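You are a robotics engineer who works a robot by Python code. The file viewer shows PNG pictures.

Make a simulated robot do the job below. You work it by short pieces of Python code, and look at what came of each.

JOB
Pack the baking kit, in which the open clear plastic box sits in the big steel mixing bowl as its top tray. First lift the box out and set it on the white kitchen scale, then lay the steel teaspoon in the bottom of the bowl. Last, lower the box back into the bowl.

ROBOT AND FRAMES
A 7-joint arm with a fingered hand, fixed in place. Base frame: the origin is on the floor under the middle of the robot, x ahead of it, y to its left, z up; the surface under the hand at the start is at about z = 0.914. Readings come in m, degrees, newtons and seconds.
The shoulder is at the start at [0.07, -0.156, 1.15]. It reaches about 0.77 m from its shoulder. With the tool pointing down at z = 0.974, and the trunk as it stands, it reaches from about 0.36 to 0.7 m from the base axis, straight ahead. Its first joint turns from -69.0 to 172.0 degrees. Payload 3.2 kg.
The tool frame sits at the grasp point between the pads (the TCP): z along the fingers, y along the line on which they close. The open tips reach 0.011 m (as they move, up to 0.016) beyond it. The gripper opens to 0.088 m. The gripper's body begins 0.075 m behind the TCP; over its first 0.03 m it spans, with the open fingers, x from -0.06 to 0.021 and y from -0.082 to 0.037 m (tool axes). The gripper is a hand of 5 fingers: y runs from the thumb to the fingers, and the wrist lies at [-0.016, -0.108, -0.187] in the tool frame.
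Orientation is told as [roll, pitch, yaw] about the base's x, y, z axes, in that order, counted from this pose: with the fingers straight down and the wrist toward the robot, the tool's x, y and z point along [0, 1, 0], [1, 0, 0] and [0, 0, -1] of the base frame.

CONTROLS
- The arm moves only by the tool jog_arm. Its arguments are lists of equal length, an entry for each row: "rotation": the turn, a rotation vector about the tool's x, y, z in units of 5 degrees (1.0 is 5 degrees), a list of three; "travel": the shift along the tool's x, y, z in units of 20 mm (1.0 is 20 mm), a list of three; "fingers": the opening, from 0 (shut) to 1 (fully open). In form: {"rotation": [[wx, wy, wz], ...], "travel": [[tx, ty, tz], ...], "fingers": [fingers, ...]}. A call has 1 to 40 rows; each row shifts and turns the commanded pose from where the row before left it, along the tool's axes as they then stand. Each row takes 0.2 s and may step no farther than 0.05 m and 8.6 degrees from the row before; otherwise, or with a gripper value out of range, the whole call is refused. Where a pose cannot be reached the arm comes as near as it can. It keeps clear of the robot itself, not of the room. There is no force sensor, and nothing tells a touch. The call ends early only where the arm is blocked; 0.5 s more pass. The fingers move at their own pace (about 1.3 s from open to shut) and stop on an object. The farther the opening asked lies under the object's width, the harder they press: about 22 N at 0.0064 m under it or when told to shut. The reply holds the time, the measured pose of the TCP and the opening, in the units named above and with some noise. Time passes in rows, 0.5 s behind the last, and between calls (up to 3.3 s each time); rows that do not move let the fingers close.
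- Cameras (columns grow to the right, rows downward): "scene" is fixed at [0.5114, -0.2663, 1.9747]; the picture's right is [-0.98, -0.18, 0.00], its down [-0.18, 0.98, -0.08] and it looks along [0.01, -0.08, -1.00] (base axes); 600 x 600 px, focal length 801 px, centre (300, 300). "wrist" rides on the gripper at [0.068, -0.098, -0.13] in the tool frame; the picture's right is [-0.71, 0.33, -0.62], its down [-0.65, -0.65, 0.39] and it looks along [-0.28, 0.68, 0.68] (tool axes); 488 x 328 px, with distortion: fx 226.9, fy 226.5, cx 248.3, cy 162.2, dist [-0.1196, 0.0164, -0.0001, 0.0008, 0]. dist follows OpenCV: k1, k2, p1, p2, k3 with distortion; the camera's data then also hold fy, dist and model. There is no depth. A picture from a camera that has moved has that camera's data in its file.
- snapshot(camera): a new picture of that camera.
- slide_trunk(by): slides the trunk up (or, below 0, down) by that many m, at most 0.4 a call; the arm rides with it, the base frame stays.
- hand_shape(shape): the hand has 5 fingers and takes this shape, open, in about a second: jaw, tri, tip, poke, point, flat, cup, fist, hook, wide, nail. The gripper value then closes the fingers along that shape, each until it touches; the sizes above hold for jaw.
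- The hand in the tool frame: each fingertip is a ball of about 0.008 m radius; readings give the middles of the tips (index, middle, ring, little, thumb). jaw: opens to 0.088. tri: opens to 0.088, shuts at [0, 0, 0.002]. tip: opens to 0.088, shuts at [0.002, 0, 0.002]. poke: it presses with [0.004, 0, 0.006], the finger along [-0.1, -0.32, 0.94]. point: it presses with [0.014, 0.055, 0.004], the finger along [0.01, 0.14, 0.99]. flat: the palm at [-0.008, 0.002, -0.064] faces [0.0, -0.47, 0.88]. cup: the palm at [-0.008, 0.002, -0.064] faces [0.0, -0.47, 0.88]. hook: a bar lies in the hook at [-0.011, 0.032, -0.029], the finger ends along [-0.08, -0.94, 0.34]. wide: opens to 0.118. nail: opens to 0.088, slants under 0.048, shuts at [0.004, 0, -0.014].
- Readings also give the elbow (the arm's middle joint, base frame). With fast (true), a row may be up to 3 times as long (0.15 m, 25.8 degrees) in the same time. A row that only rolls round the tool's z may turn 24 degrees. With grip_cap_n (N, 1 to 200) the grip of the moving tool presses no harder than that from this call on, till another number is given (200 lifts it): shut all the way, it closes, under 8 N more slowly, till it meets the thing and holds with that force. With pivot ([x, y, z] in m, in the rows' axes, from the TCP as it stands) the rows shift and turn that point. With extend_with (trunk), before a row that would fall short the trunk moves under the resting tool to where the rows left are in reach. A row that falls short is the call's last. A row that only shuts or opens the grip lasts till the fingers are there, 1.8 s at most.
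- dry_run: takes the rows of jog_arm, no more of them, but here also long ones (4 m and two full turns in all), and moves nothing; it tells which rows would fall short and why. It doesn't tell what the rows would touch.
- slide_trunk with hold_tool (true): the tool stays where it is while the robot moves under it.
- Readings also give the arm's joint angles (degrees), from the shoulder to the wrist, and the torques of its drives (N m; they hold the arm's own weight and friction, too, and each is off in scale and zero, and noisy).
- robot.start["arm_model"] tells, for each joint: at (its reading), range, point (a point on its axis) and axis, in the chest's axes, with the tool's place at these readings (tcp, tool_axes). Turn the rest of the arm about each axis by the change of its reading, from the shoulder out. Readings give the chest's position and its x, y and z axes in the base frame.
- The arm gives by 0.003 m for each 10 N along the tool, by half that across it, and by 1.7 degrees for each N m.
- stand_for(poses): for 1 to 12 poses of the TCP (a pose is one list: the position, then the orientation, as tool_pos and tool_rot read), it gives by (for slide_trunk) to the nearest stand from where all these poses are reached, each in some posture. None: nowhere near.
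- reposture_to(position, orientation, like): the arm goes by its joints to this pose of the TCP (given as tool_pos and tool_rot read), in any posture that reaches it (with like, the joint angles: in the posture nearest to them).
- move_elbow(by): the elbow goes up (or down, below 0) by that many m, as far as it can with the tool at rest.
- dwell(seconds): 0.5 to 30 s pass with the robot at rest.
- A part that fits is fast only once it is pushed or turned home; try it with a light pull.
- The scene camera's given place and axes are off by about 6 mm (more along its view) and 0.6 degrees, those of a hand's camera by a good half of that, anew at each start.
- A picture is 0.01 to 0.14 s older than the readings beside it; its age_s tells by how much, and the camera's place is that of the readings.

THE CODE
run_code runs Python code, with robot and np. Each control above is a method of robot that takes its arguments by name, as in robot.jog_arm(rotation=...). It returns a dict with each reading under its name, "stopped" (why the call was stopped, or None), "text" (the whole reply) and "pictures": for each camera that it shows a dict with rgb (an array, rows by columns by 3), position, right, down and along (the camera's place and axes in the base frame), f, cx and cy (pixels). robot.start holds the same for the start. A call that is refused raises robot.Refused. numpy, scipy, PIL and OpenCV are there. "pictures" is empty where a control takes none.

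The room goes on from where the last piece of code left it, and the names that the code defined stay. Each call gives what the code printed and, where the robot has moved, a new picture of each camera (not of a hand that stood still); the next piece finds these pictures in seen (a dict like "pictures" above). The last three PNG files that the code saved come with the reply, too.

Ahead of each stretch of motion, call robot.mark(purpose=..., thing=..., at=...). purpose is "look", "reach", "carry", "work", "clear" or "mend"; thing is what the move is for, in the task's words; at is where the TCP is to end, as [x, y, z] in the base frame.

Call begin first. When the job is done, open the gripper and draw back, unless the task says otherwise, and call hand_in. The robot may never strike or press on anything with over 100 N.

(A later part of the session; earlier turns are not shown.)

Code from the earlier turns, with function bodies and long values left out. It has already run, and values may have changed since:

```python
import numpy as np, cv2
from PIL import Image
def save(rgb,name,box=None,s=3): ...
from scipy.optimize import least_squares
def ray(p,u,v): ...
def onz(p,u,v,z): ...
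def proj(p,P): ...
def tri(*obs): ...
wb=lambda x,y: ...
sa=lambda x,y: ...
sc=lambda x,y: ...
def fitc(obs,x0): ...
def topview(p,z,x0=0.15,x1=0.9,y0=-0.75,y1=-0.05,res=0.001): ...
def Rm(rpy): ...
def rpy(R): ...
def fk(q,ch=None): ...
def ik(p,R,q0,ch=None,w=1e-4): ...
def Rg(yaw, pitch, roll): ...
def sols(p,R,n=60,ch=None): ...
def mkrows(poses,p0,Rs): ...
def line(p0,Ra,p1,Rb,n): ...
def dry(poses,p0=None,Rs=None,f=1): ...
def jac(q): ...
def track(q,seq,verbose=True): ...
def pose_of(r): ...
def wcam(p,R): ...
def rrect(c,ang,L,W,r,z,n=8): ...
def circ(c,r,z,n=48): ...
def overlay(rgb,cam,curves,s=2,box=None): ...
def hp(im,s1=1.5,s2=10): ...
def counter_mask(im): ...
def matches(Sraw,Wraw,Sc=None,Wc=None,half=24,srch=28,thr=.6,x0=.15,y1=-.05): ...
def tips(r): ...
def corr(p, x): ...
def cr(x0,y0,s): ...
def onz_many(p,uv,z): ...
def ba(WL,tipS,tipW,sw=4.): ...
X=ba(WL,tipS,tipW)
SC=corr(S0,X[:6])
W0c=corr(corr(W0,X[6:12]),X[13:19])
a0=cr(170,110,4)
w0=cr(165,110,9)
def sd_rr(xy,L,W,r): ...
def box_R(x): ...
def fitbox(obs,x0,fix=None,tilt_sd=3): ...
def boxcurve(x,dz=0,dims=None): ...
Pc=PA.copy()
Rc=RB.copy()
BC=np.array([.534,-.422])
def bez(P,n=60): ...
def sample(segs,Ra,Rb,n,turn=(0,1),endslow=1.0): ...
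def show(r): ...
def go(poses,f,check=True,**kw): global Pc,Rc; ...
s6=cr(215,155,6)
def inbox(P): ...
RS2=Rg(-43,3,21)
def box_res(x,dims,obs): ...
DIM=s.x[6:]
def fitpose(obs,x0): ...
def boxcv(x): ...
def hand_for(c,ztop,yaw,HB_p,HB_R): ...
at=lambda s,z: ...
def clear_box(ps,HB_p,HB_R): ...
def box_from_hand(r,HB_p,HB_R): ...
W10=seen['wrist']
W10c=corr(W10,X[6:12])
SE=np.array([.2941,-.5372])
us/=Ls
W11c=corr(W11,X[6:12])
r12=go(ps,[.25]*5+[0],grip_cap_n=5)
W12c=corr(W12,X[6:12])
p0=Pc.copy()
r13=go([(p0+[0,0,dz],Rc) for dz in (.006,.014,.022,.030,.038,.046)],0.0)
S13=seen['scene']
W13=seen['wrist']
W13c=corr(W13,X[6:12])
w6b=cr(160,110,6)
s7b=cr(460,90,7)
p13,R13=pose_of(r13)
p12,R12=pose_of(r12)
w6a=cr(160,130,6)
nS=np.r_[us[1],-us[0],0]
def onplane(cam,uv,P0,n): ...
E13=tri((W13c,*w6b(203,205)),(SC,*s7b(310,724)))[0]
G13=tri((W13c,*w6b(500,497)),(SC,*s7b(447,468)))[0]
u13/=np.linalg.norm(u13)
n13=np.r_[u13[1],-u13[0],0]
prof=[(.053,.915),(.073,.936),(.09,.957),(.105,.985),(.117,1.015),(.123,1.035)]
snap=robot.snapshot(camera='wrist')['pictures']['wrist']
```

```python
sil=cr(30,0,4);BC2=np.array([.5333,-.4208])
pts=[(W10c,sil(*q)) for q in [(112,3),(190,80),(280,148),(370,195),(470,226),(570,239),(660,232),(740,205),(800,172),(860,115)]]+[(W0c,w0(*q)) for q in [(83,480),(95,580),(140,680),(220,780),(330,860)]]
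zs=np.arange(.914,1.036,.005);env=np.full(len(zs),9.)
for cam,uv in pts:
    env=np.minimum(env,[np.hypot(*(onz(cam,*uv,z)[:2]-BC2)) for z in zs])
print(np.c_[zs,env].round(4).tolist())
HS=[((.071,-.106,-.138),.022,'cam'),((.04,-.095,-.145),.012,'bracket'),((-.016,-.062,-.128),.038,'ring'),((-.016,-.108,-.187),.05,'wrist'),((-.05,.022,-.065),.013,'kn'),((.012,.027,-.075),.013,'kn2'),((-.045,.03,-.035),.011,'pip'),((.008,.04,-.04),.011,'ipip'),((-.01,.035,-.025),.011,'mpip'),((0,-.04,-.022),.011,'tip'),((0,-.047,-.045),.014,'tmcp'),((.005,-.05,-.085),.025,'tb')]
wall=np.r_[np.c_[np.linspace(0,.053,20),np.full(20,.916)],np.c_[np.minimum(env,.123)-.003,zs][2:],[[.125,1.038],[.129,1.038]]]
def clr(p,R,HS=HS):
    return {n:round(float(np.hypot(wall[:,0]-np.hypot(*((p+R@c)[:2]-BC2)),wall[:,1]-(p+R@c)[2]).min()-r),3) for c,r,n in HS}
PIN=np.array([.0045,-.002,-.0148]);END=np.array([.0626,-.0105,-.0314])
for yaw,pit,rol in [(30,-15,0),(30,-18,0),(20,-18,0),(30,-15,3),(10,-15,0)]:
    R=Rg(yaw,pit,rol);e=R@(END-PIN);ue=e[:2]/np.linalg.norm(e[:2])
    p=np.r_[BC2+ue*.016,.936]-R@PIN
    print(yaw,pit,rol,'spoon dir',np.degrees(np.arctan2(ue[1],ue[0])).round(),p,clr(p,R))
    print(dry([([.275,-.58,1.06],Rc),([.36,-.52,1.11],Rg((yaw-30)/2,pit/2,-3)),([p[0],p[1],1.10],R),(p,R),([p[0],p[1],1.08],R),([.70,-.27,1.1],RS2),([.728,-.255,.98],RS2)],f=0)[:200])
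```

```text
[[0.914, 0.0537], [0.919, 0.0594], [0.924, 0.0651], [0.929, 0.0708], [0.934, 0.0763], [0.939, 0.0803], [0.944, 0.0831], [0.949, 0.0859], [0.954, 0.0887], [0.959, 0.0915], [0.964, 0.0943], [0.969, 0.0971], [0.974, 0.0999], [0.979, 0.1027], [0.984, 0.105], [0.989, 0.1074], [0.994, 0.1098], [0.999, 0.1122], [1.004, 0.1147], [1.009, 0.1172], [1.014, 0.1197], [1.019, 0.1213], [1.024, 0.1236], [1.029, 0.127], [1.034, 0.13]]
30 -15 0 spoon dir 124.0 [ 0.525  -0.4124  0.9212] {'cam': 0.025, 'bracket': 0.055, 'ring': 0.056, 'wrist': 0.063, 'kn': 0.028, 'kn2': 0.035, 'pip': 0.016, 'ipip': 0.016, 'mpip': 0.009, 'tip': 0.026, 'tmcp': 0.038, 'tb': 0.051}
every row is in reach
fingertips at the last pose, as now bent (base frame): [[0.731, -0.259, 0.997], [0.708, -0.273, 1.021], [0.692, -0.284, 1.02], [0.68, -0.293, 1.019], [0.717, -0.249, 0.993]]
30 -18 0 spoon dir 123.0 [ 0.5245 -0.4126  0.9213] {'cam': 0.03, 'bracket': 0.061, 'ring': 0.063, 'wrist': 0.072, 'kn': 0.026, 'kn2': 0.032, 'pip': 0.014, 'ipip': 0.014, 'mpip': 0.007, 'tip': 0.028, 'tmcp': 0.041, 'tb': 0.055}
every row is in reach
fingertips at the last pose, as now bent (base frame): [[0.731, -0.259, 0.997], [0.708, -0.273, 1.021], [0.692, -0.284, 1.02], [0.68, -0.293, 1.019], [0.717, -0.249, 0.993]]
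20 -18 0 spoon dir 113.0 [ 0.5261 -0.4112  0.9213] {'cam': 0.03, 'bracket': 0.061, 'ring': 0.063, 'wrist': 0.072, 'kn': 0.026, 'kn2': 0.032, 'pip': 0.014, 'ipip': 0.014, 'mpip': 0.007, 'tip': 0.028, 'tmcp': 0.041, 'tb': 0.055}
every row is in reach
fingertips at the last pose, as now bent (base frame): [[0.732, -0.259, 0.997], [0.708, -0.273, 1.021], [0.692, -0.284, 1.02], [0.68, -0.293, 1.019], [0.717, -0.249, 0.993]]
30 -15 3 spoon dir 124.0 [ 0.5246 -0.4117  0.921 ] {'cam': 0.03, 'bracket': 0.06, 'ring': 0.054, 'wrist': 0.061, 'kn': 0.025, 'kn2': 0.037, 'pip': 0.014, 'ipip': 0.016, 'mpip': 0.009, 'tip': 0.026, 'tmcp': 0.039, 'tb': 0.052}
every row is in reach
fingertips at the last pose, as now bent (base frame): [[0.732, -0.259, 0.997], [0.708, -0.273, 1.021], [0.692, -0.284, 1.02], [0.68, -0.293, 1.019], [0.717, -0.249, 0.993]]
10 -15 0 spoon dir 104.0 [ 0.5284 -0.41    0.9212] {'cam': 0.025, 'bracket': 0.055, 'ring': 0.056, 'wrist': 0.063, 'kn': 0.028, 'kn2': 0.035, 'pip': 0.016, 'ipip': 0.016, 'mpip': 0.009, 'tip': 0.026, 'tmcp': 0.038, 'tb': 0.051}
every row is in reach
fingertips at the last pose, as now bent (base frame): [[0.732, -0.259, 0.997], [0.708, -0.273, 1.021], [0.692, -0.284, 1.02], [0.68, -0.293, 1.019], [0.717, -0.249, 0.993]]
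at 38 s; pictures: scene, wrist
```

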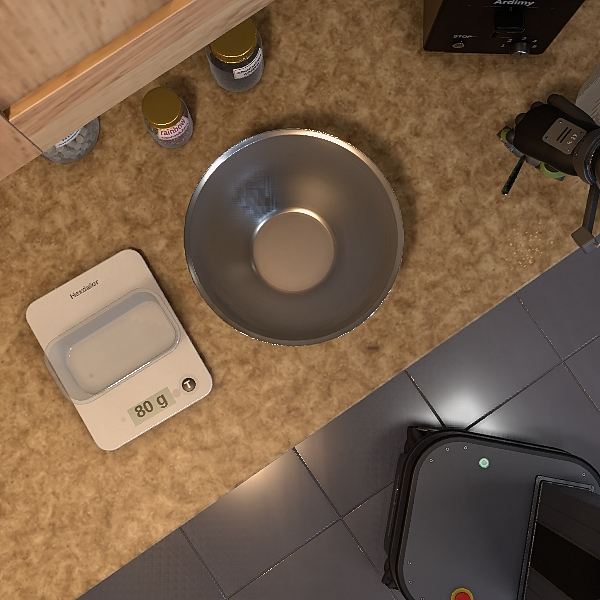

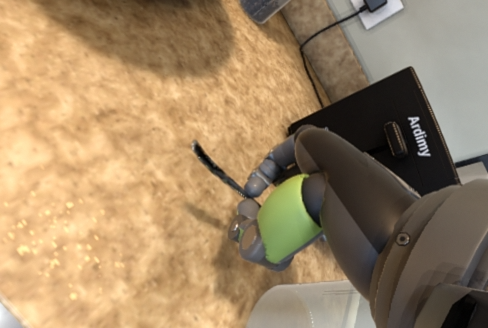

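```python
RQ=Rg(30,-14,-2);e=RQ@(END-PIN);ue=e[:2]/np.linalg.norm(e[:2])
PQ=np.r_[BC2+ue*.017,.937]-RQ@PIN;print(PQ,clr(PQ,RQ))
a=Pc.copy();hv=PQ+[0,0,.033];d=(hv-a)*[1,1,0];L=np.linalg.norm(d);d/=L;H=1.115
ps=sample([[a,at(.02,H),at(.15,H)],[at(.15,H),at(L-.06,H)],[at(L-.06,H),at(L,H),at(L,1.04)],[at(L,1.04),hv]],Rc,RQ,24,turn=(.15,.78),endslow=.55)
TIP=PIN+np.array([-.066,.011,.037])
print([min(clr(p,R,HS+[(TIP,.005,'spoon tip'),(END,.005,'spoon end')]).values()) for p,R in ps])
robot.mark(purpose='carry',thing='steel teaspoon',at=PQ.tolist())
r14=go(ps,0.0)
```

```text
[ 0.5249 -0.4119  0.9223] {'cam': 0.021, 'bracket': 0.051, 'ring': 0.054, 'wrist': 0.061, 'kn': 0.032, 'kn2': 0.036, 'pip': 0.019, 'ipip': 0.017, 'mpip': 0.011, 'tip': 0.026, 'tmcp': 0.037, 'tb': 0.048}
[0.147, 0.141, 0.134, 0.126, 0.119, 0.114, 0.11, 0.108, 0.103, 0.091, 0.072, 0.055, 0.056, 0.07, 0.074, 0.068, 0.062, 0.047, 0.04, 0.034, 0.027, 0.019, 0.013, 0.01]
rows 24 max step 0.033 max turn 8.6
{'t': 43.5, 'stopped': None, 'tool_pos': [0.5259, -0.4121, 0.9559], 'tool_rot': [-2.1, 14.0, 29.6], 'gripper_width': 0.0009, 'fingertips': [[0.0071, 0.0063, -0.0164], [-0.0098, -0.0002, -0.0483], [-0.0279, -0.004, -0.0543], [-0.0418, -0.0058, -0.0586], [0.0018, -0.0122, -0.0141]], 'joint angles': [99.7, 69.7, 79.4, 62.3, -73.5, -70.9, -40.2], 'joint torques': [11.3, -1.24, 6.71, 0.27, 0.26, 0.34, 0.07], 'elbow': [0.1828, -0.3775, 1.1623], 'chest position': [0.0024, -0.0027, 1.1485]}
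err [ 0.001  -0.0002  0.0006] [-0.0371 -0.011   0.1079]
at 44 s; pictures: scene, wrist
```

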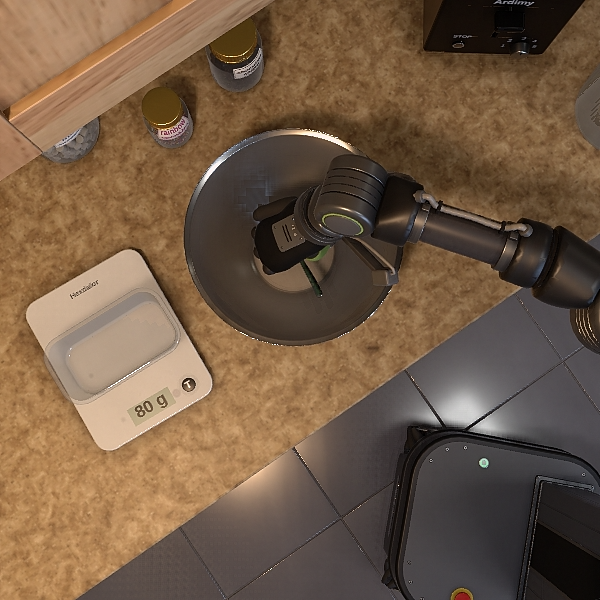

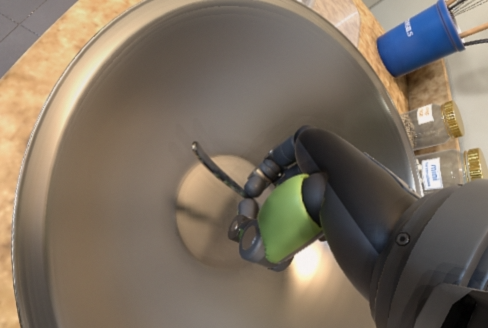

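```python
S14=seen['scene'];W14=seen['wrist'];W14c=corr(W14,X[6:12])
fl=[(circ(BC2,.053,.916),(255,0,0)),(circ(BC2,.078,.938),(0,255,0))]
Image.fromarray(overlay(W14['rgb'],W14c,fl,6,(160,110,360,290))).save('a.png')
Image.fromarray(overlay(S14['rgb'],SC,fl,6,(215,165,375,325))).save('b.png')
```

```text
at 44 s; pictures: a.png, b.png
```

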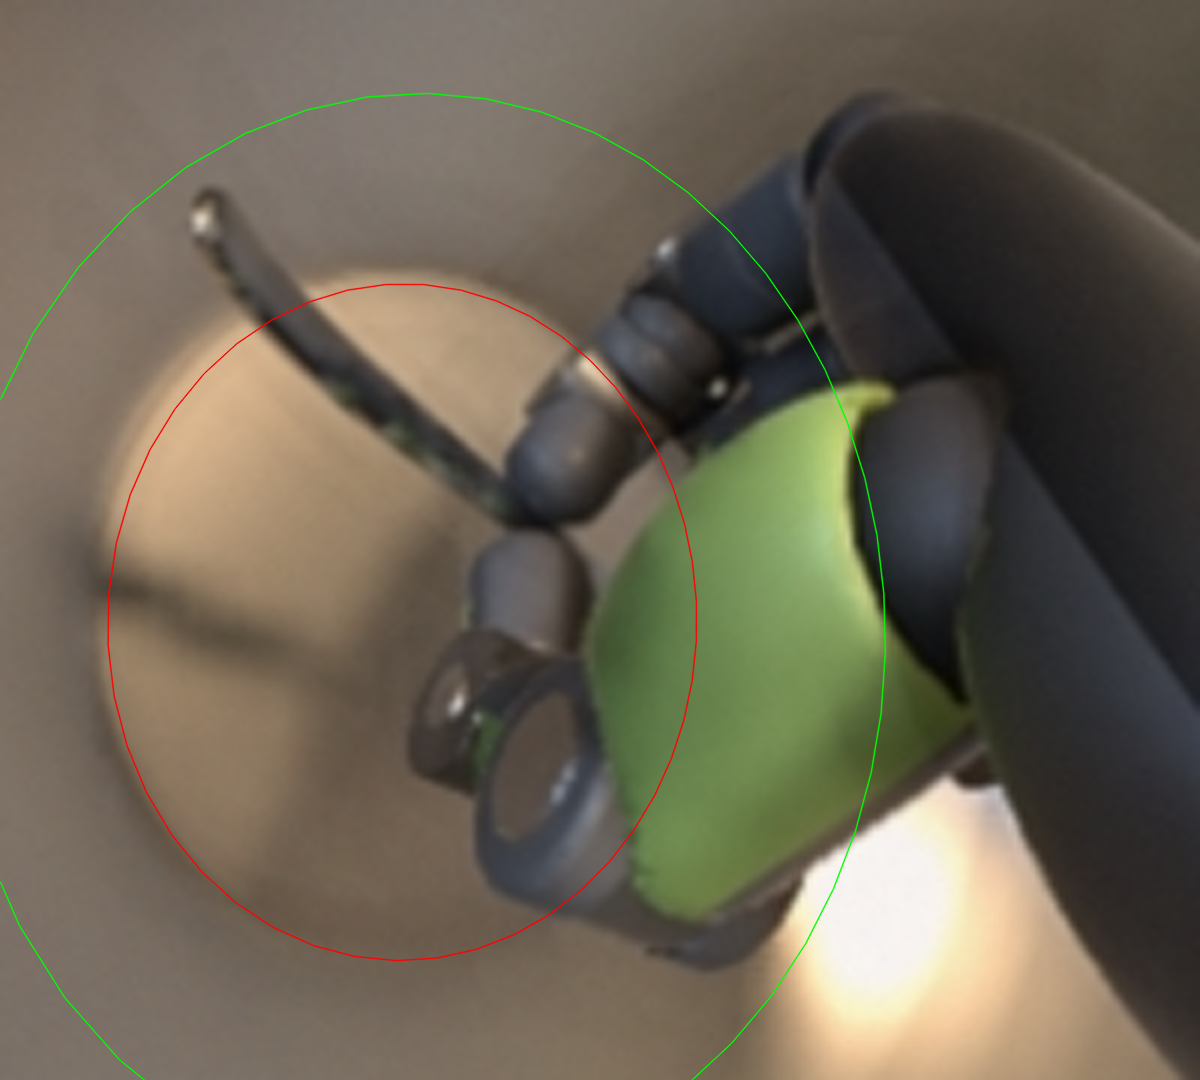

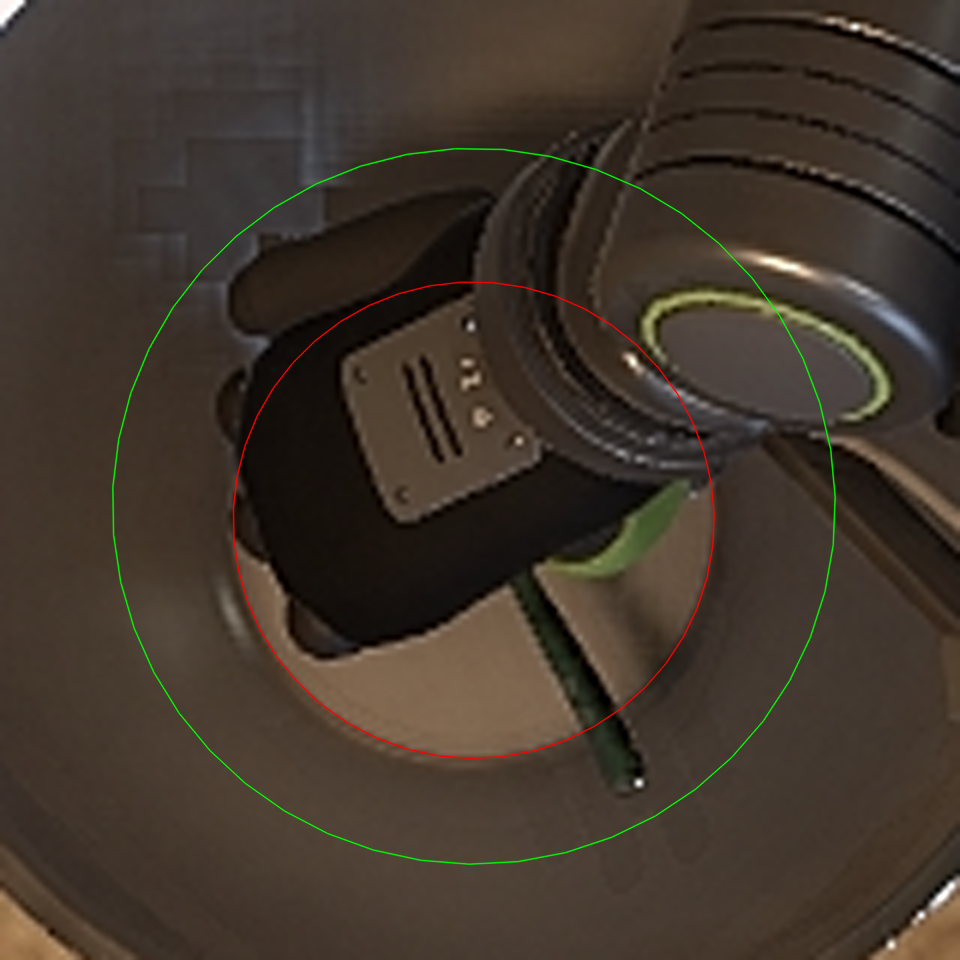

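```python
p0=Pc.copy()
r15=go([(p0-[0,0,dz],Rc) for dz in (.007,.014,.020,.025,.029,.032)],0.0)
print(tips(r15))
```

```text
rows 6 max step 0.007 max turn 0.0
{'t': 45.0, 'stopped': None, 'tool_pos': [0.5243, -0.4133, 0.9243], 'tool_rot': [-2.1, 14.0, 29.6], 'gripper_width': 0.0008, 'fingertips': [[0.0071, 0.0063, -0.0164], [-0.0098, -0.0002, -0.0483], [-0.0279, -0.004, -0.0543], [-0.0418, -0.0058, -0.0586], [0.0018, -0.0122, -0.0141]], 'joint angles': [96.5, 69.6, 77.6, 62.3, -71.7, -66.3, -41.5], 'joint torques': [9.73, -1.63, 5.82, -0.04, 0.39, 0.45, -0.02], 'elbow': [0.1806, -0.3798, 1.1542], 'chest position': [0.0022, -0.0026, 1.1486]}
err [-0.0006 -0.0014  0.001 ] [-0.0371 -0.011   0.1079]
[[ 0.5292 -0.4017  0.9384]
 [ 0.5383 -0.4146  0.9715]
 [ 0.5453 -0.4311  0.9789]
 [ 0.5516 -0.4434  0.984 ]
 [ 0.5158 -0.4155  0.9409]]
at 45 s; pictures: scene, wrist
```

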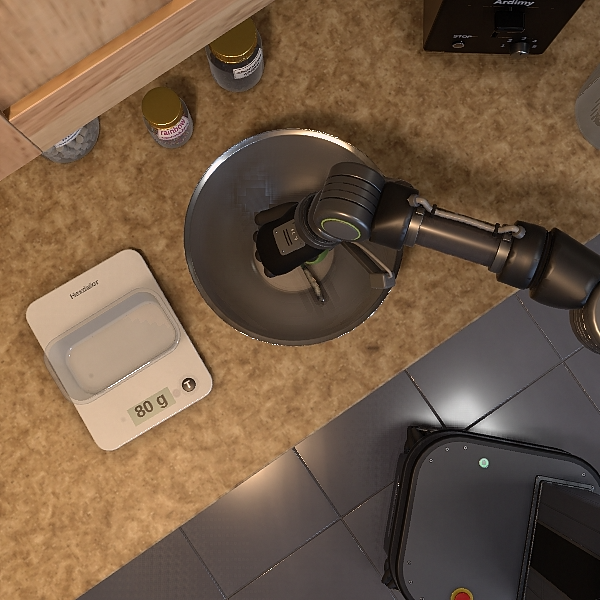

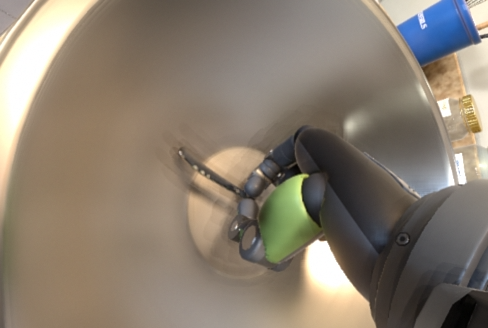

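```python
S15=seen['scene'];W15=seen['wrist'];W15c=corr(W15,X[6:12])
Image.fromarray(overlay(W15['rgb'],W15c,fl,6,(160,110,360,290))).save('a.png')
Image.fromarray(overlay(S15['rgb'],SC,fl,6,(215,165,375,325))).save('b.png')
```

```text
at 45 s; pictures: a.png, b.png
```

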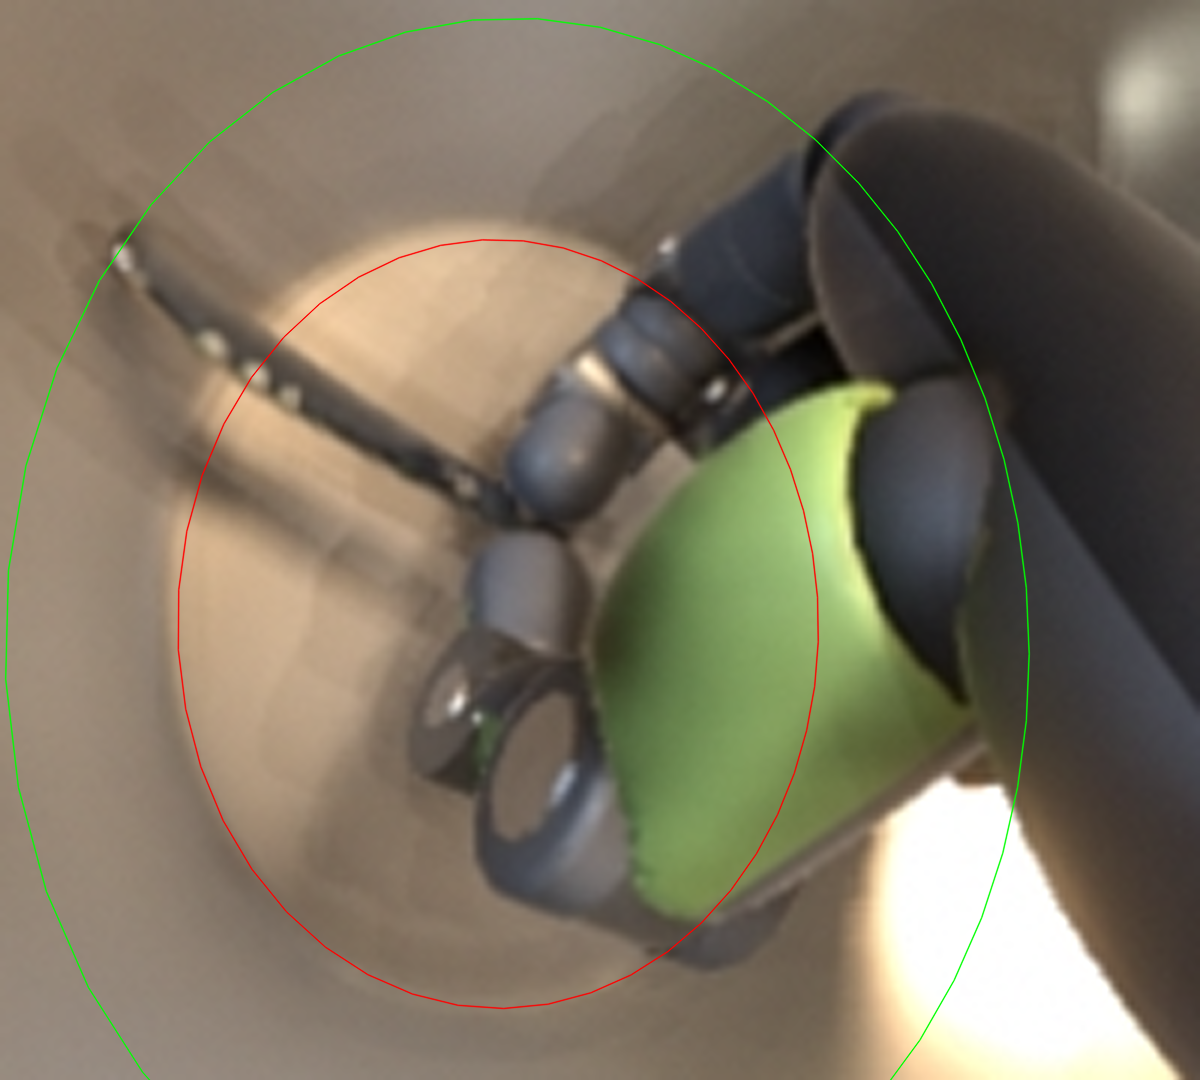

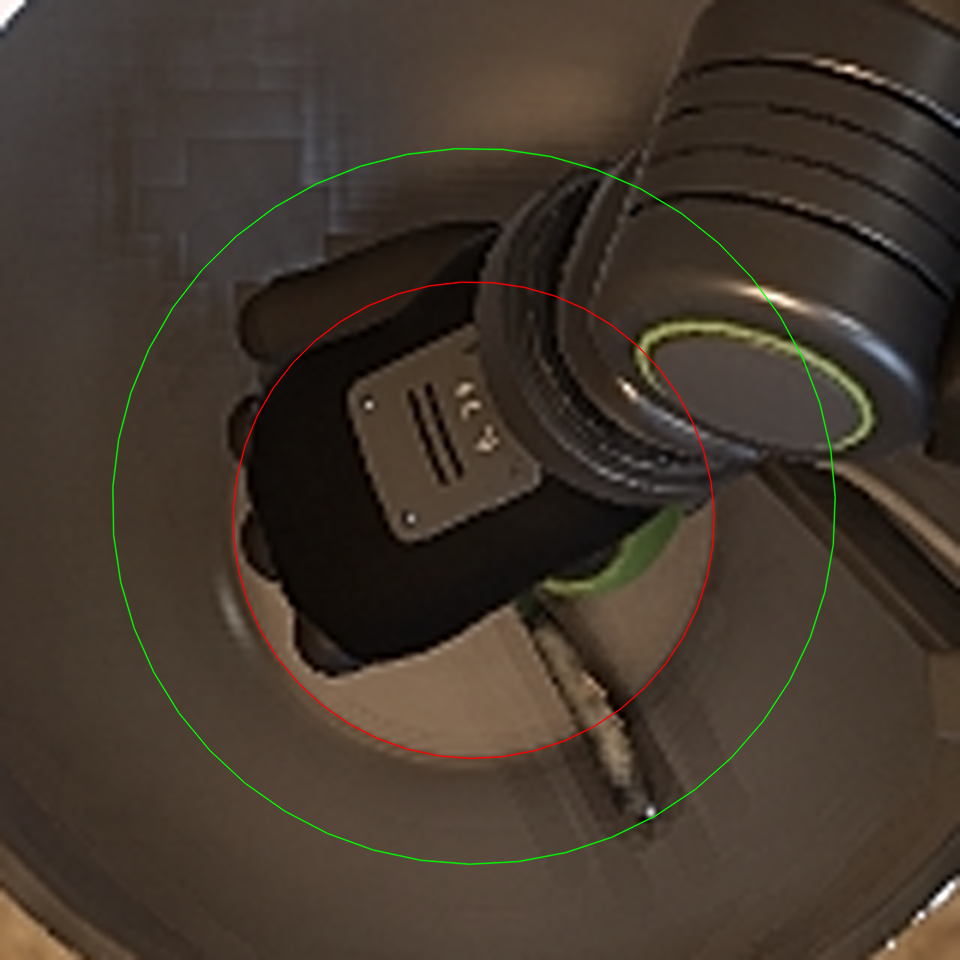

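```python
save(S15['rgb'],'a.png',(30,270,200,420),6)
BXs=np.array([.7315,-.2565,.993,43,0,0])
Image.fromarray(overlay(S15['rgb'],SC,boxcv(BXs),6,(30,270,200,420))).save('b.png')
for pit,rol in [(0,12),(0,16),(0,20),(0,24),(2,18),(-2,24),(3,21)]:
    R=Rg(-47,pit,rol)
    print(pit,rol,dry([(Pc+[0,0,.17],Rc),([.66,-.31,1.10],R),([.725,-.262,1.04],R),([.7315,-.2565,.978],R),([.7315,-.2565,1.02],R),([.715,-.272,1.09],R),([.66,-.32,1.115],R)])[:130].split('\n')[0])
```

```text
0 12 every row is in reach
0 16 every row is in reach
0 20 every row is in reach
0 24 every row is in reach
2 18 every row is in reach
-2 24 every row is in reach
3 21 every row is in reach
at 45 s; pictures: scene, wrist, a.png, b.png
```

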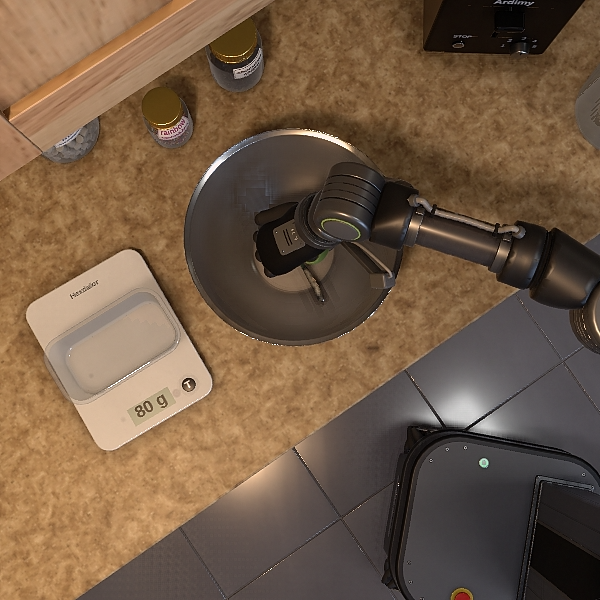

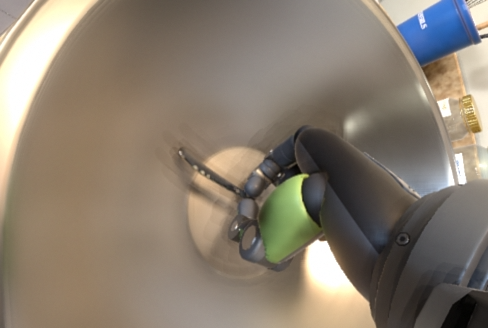

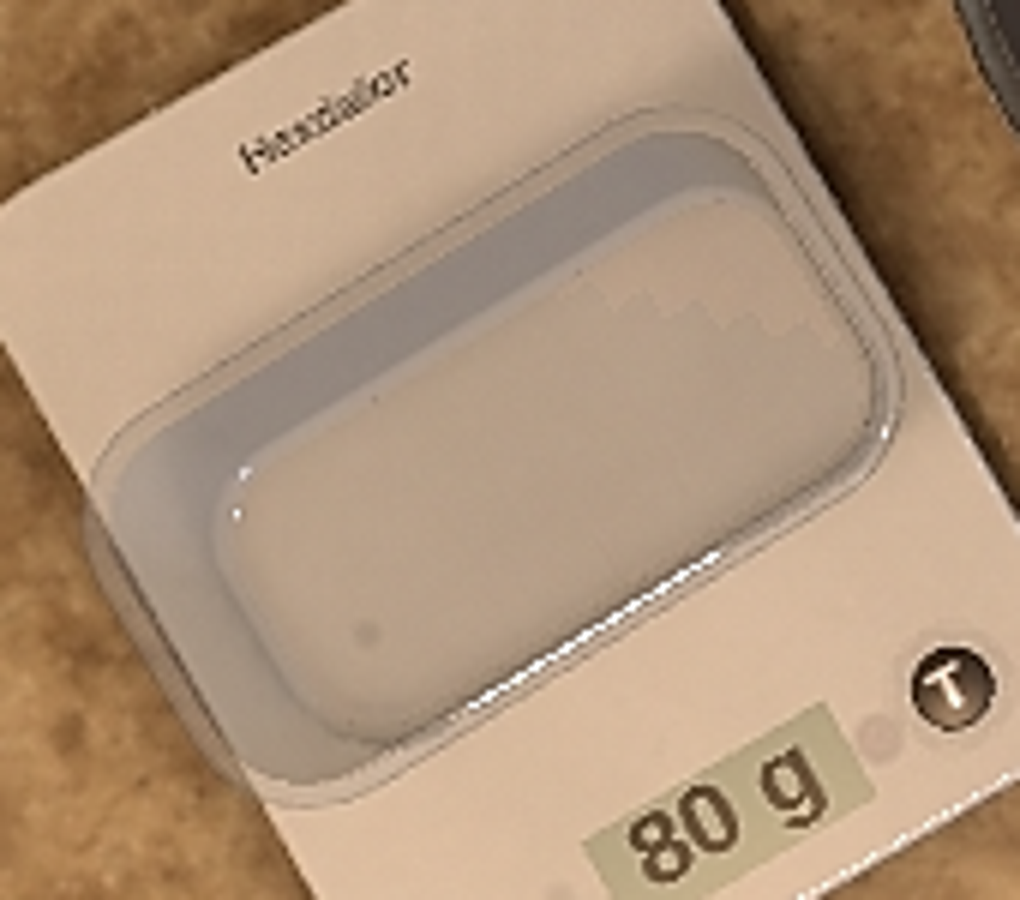

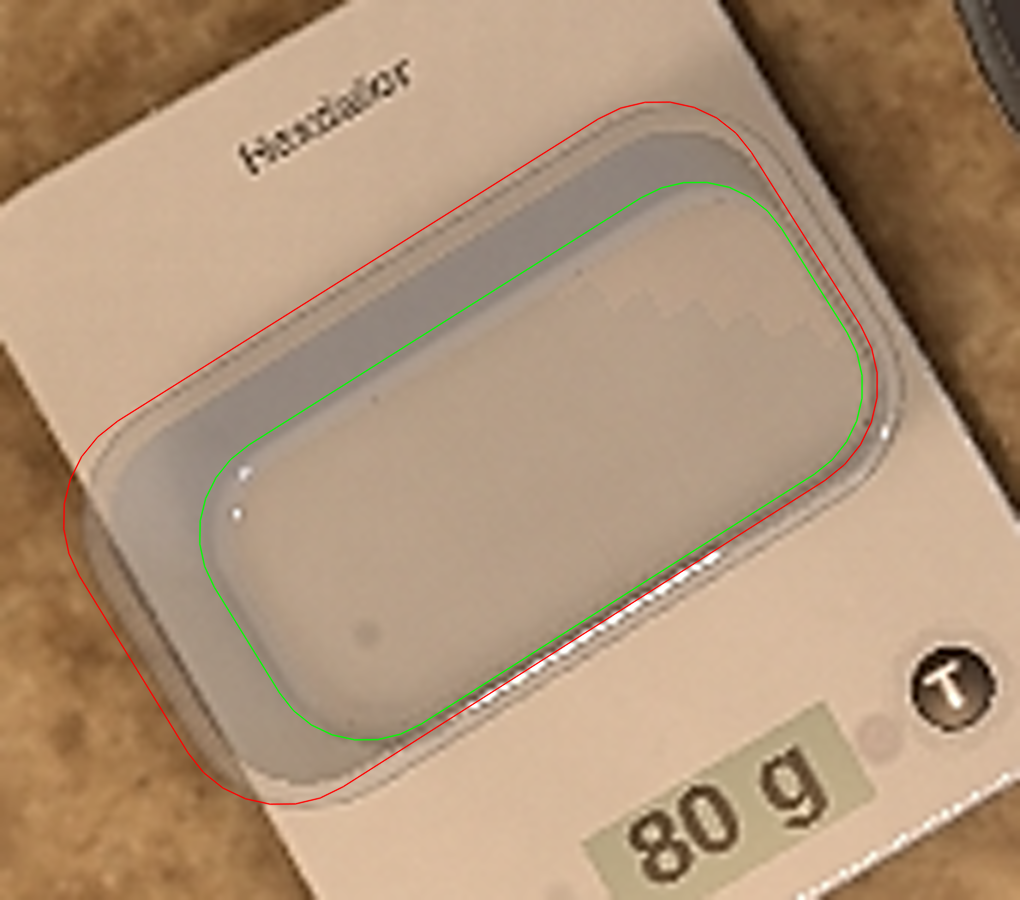

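```python
s6c=cr(30,270,6)
obsS=[(SC,[s6c(*q) for q in [(82,520),(100,455),(150,408),(300,310),(450,218),(600,125),(670,103),(750,125),(820,215),(890,330),(907,385),(880,465),(780,538),(600,652),(420,765),(310,808),(230,780),(160,680),(100,580)]],[],[])]
s=least_squares(lambda y:box_res([y[0],y[1],.993,y[2],0,0],DIM,obsS),[.728,-.256,42],x_scale=[.01,.01,5]);BXs=np.array([s.x[0],s.x[1],.993,s.x[2],0,0]);print(BXs,np.sqrt(np.mean(s.fun**2)))
robot.mark(purpose='clear',thing='steel teaspoon',at=(Pc+[0,0,.04]).tolist())
p0=Pc.copy()
r16=go([(p0,Rc)]+[(p0+[0,0,dz],Rc) for dz in (.004,.013,.026,.04)],.3)
```

```text
[ 0.7267 -0.257   0.993  42.6189  0.      0.    ] 1.9228603071349017
rows 5 max step 0.014 max turn 0.0
{'t': 47.6, 'stopped': None, 'tool_pos': [0.5243, -0.4123, 0.9628], 'tool_rot': [-2.1, 14.0, 29.6], 'gripper_width': 0.027, 'fingertips': [[0.0043, 0.0225, -0.0124], [-0.0106, -0.0016, -0.041], [-0.0283, -0.004, -0.0477], [-0.0417, -0.007, -0.0529], [0.0018, -0.0223, -0.0139]], 'joint angles': [101.7, 69.4, 78.0, 62.0, -73.0, -71.8, -40.2], 'joint torques': [11.03, -1.77, 6.52, 0.41, 0.33, 0.39, 0.02], 'elbow': [0.1828, -0.38, 1.1652], 'chest position': [0.0024, -0.0026, 1.1485]}
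err [-0.0006 -0.0004 -0.0005] [-0.0371 -0.011   0.1079]
at 48 s; pictures: scene, wrist
```

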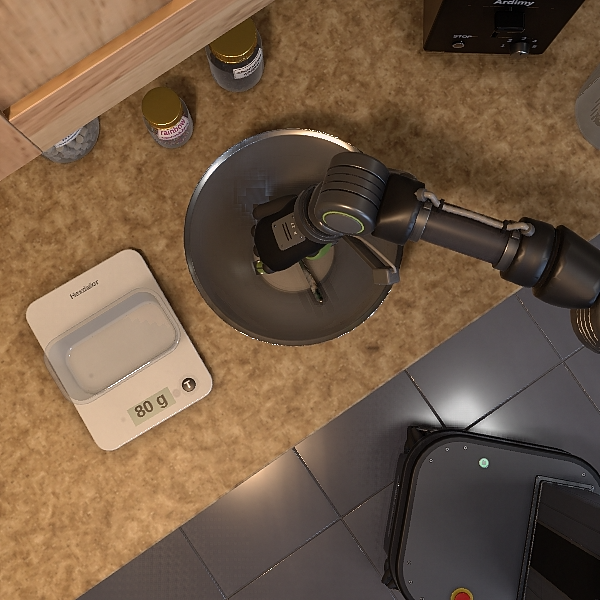

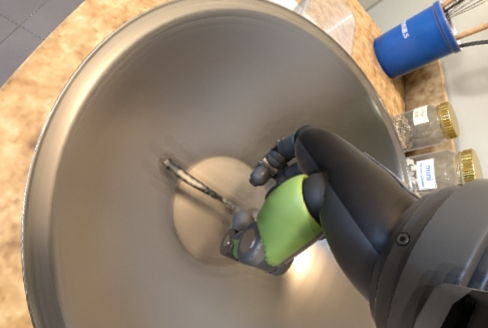

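```python
RG3=Rg(BXs[3]-90,0,14)
ub3=np.array([np.cos(np.radians(BXs[3])),np.sin(np.radians(BXs[3])),0]);vb3=np.array([ub3[1],-ub3[0],0])
PG3=np.r_[BXs[:2],.979]+ub3*.002-vb3*.001
a=Pc.copy();hv=PG3+[0,0,.05];d=(hv-a)*[1,1,0];L=np.linalg.norm(d);d/=L;H=1.09
ps=sample([[a,at(0,H),at(.08,H)],[at(.08,H),at(L-.06,H)],[at(L-.06,H),at(L,H),hv]],Rc,RG3,21,turn=(.0,1.0),endslow=.9)
OPEN=[((0,.052,0),.009,'index'),((0,-.053,.002),.009,'thumb')]
print([min(clr(p,R,HS+OPEN).values()) for p,R in ps])
robot.mark(purpose='reach',thing='clear plastic box',at=PG3.tolist())
r17=go(ps,np.clip(np.linspace(.1,1.3,len(ps)),.3,1))
if r17 and not r17['stopped']:
    r18=robot.hand_shape(shape='wide');show(r18)
```

```text
[0.023, 0.028, 0.034, 0.041, 0.047, 0.05, 0.044, 0.042, 0.039, 0.039, 0.046, 0.043, 0.05, 0.068, 0.077, 0.079, 0.077, 0.074, 0.071, 0.066, 0.064]
rows 21 max step 0.026 max turn 8.2
{'t': 52.2, 'stopped': None, 'tool_pos': [0.729, -0.2545, 1.0278], 'tool_rot': [13.8, 0.3, -47.1], 'gripper_width': 0.0835, 'fingertips': [[0.0009, 0.048, -0.0009], [-0.0106, -0.0016, -0.041], [-0.0283, -0.004, -0.0477], [-0.0417, -0.007, -0.0529], [0.0002, -0.0524, 0.0027]], 'joint angles': [100.2, 22.7, 75.2, 30.7, -101.1, -62.0, 64.8], 'joint torques': [16.08, -0.12, 3.27, -0.7, -0.45, 0.66, 0.04], 'elbow': [0.3106, -0.2275, 1.1871], 'chest position': [0.0025, -0.001, 1.1517]}
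err [ 0.0015  0.0004 -0.0012] [0.0845 0.3505 0.2816]
{'t': 53.1, 'stopped': None, 'tool_pos': [0.729, -0.2547, 1.028], 'tool_rot': [13.8, 0.3, -47.1], 'gripper_width': 0.1165, 'fingertips': [[0.0082, 0.0644, -0.0102], [-0.0104, 0.0632, -0.0049], [-0.0295, 0.0608, -0.0075], [-0.0499, 0.0532, -0.0237], [0.0005, -0.0675, -0.0032]], 'joint angles': [100.2, 22.8, 75.2, 30.7, -101.1, -62.1, 64.7], 'joint torques': [16.51, -0.53, 3.25, -0.92, -0.56, 0.68, 0.01], 'elbow': [0.3106, -0.2275, 1.1871], 'chest position': [0.0025, -0.001, 1.1517]}
at 53 s; pictures: scene, wrist
```

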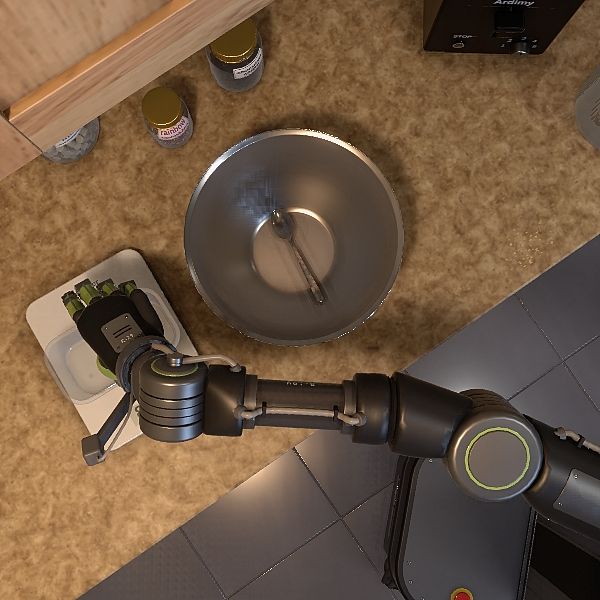

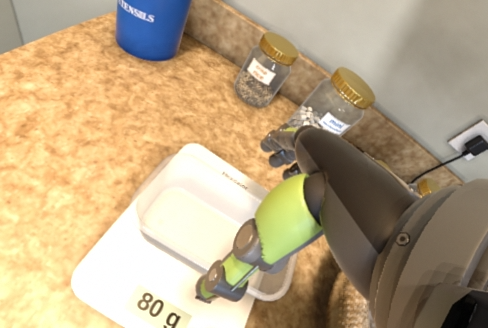

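```python
S18=seen['scene'];W18=seen['wrist'];W18c=corr(W18,X[6:12])
im=np.clip((W18['rgb']/255.)**2.2*255,0,255)
Image.fromarray(overlay(im,W18c,boxcv(BXs),5,(100,120,320,320))).save('a.png')
save(im,'b.png',(100,120,320,320),5)
Image.fromarray(overlay(S18['rgb'],SC,fl,6,(215,165,375,325))).save('c.png')
```

```text
at 53 s; pictures: a.png, b.png, c.png
```

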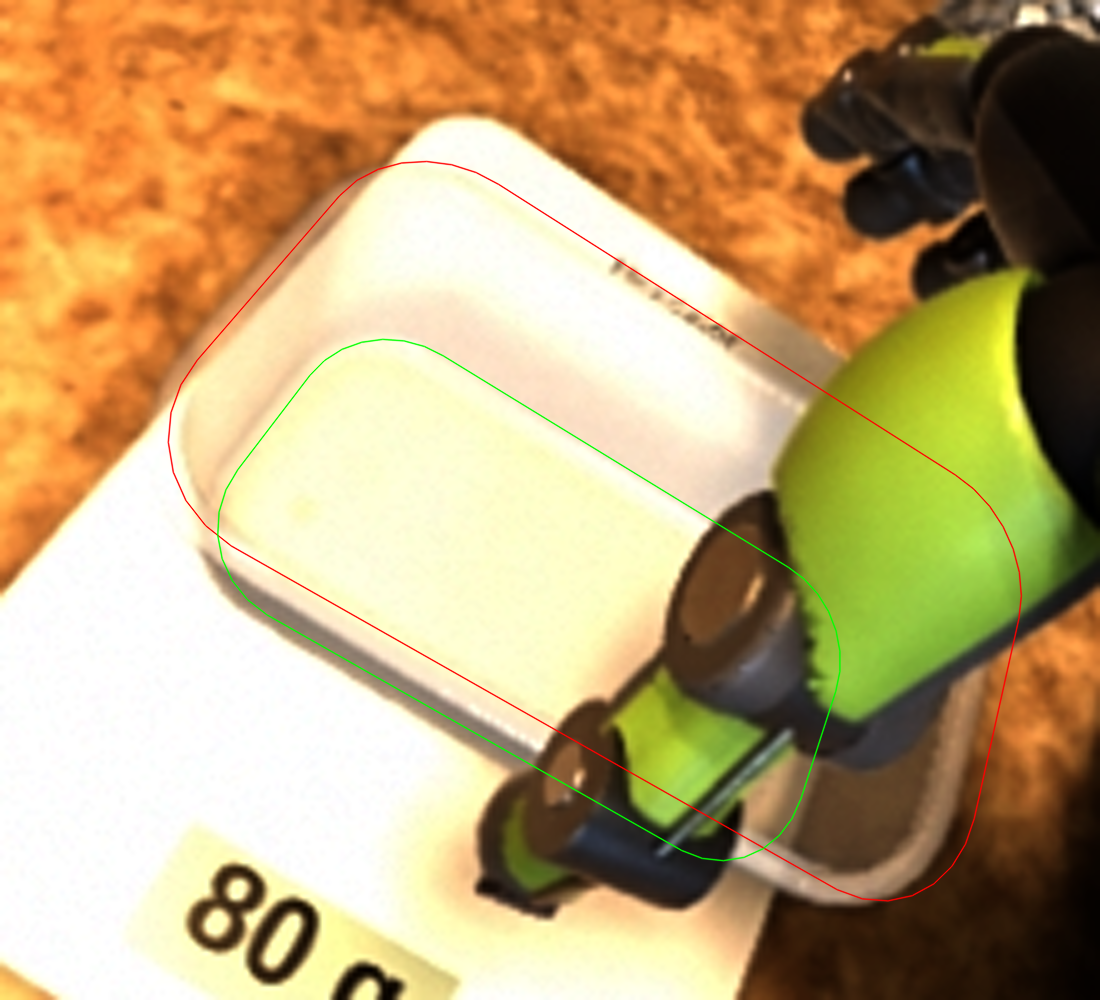

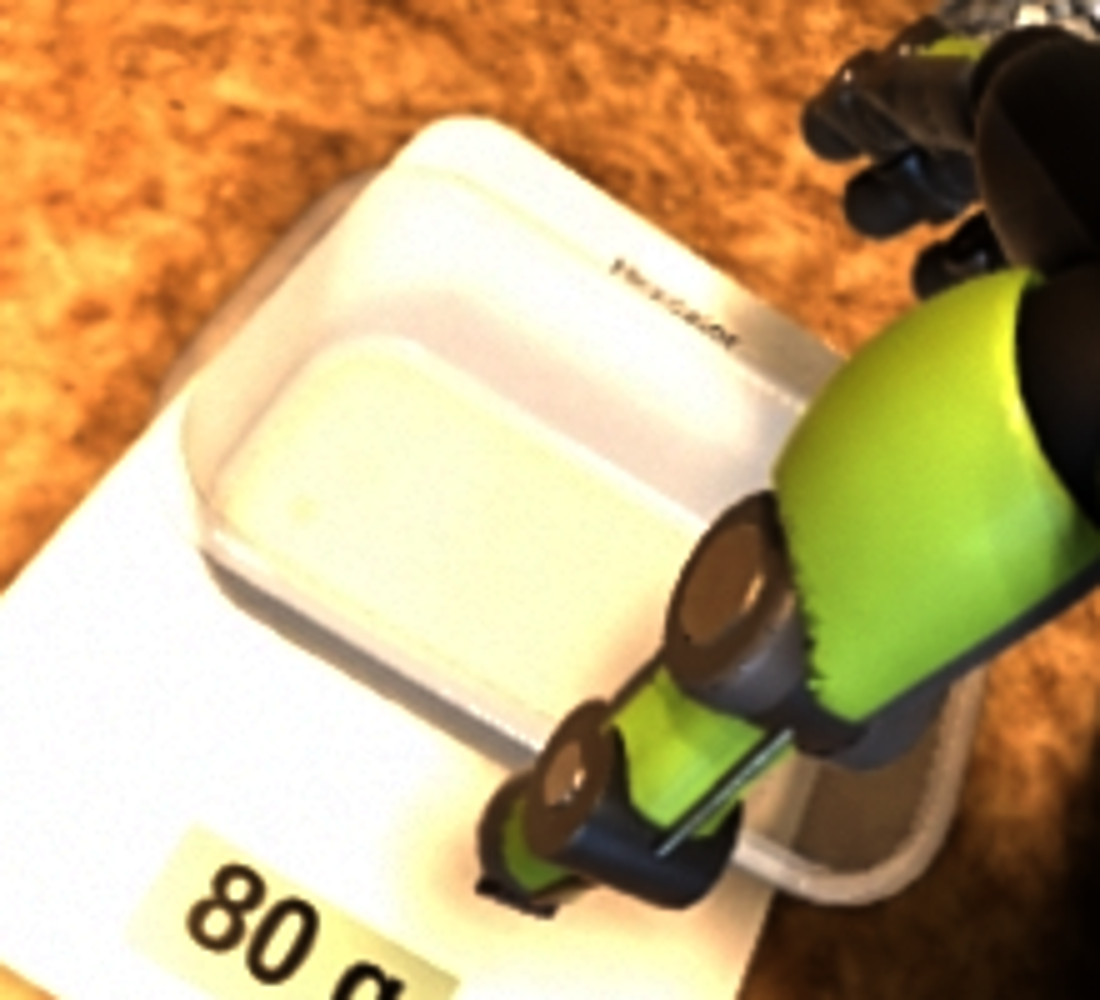

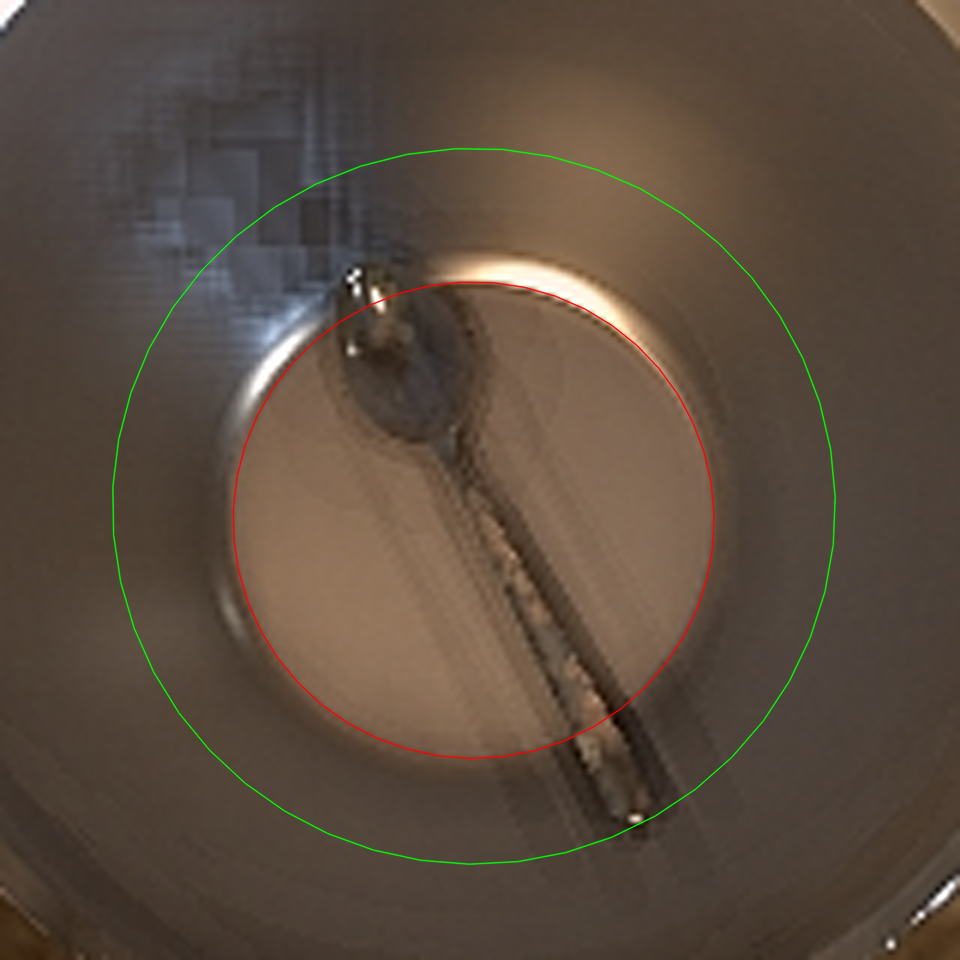

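```python
w5c=cr(100,120,5)
top=[w5c(*q) for q in [(160,400),(185,355),(250,275),(330,190),(360,175),(984,680),(965,780)]]
low=[w5c(*q) for q in [(740,865),(790,895),(840,906),(900,893),(940,850),(205,548),(300,600),(420,672),(535,742)]]
bot=[w5c(*q) for q in [(240,450),(300,375),(345,340),(400,340),(500,398),(690,520)]]
obsW=[(W18c,top,low,bot)]
for z in (.990,.993,.996):
    s=least_squares(lambda y:box_res([y[0],y[1],z,y[2],0,0],DIM,obsW),[.728,-.256,42],x_scale=[.01,.01,5],loss='soft_l1');print(z,s.x,np.sqrt(np.mean(s.fun**2)).round(2))
print('display corner by wrist',onz(W18c,*w5c(193,823),.9325),'by scene',onz(SC,*s6c(583,840),.9325))
print('logo by wrist',onz(W18c,*w5c(675,303),.933),'by scene',onz(SC,*s6c(326,117),.933))
print(tri((W18c,*w5c(193,823)),(SC,*s6c(583,840))),tri((W18c,*w5c(675,303)),(SC,*s6c(326,117))))
print('spoon',onz(SC,*s6(360,270),.923),onz(SC,*s6(628,825),.938))
```

```text
0.99 [ 0.7279 -0.2549 41.407 ] 0.95
0.993 [ 0.7273 -0.2543 41.6232] 1.08
0.996 [ 0.7265 -0.2539 41.7619] 2.14
display corner by wrist [ 0.7058 -0.1764  0.9325] by scene [ 0.7055 -0.1791  0.9325]
logo by wrist [ 0.7902 -0.3172  0.933 ] by scene [ 0.7901 -0.3207  0.933 ]
(array([ 0.7072, -0.1776,  0.9203]), [0.0008, 0.0008]) (array([ 0.7921, -0.3209,  0.9273]), [0.0004, 0.0004])
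spoon [ 0.5699 -0.4827  0.923 ] [ 0.4905 -0.3709  0.938 ]
at 53 s; pictures: none, as the robot has not moved
```

```python
BXs=np.array([.7276,-.2545,.9915,41.8,0,0])
RG3=Rg(BXs[3]-90,0.3,14)
PG3=np.r_[BXs[:2],.977]+ub3*.002+vb3*.001-np.array([.001,.0003,0])
ps=sample([[Pc,PG3+[0,0,.03],PG3]],Rc,RG3,5,turn=(0,.6),endslow=.6)
r19=go(ps+[ps[-1],ps[-1]],[1]*6+[0],grip_cap_n=8)
for t in tips(r19): print(box_R(BXs).T@(t-BXs[:3]))
```

```text
rows 7 max step 0.014 max turn 0.6
{'t': 56.1, 'stopped': None, 'tool_pos': [0.7295, -0.2546, 0.9777], 'tool_rot': [13.9, -0.4, -48.1], 'gripper_width': 0.0932, 'fingertips': [[0.0092, 0.0511, -0.0031], [-0.0089, 0.0456, 0.003], [-0.0269, 0.0545, -0.0026], [-0.0455, 0.0473, -0.0202], [-0.0003, -0.0608, -0.0028]], 'joint angles': [95.5, 24.6, 75.0, 34.7, -105.4, -57.9, 71.0], 'joint torques': [15.65, -1.11, 3.53, -0.59, -0.27, 0.4, 0.01], 'elbow': [0.3071, -0.2349, 1.1664], 'chest position': [0.0009, -0.0005, 1.1502]}
err [ 0.0008 -0.0004  0.0007] [-0.148   0.0021  0.172 ]
[ 0.0096 -0.0524 -0.0082]
[-0.0065 -0.047  -0.0185]
[-0.0253 -0.0559 -0.0174]
[-0.0476 -0.0487 -0.0048]
[ 0.0003  0.0595 -0.0116]
at 56 s; pictures: scene, wrist
```

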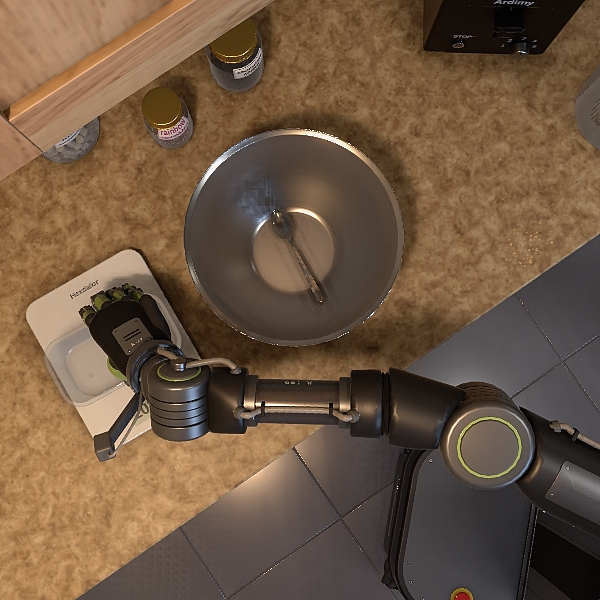

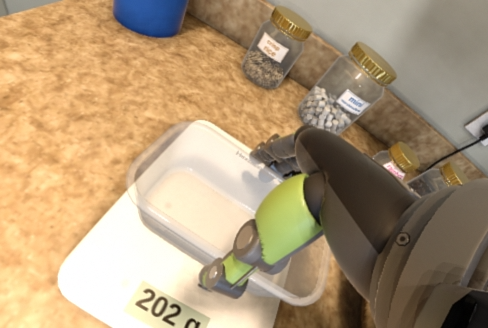

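```python
S19=seen['scene'];W19=seen['wrist'];W19c=corr(W19,X[6:12])
Image.fromarray(overlay(W19['rgb'],W19c,boxcv(BXs),4,(100,90,370,328))).save('a.png')
```

```text
at 56 s; pictures: a.png
```

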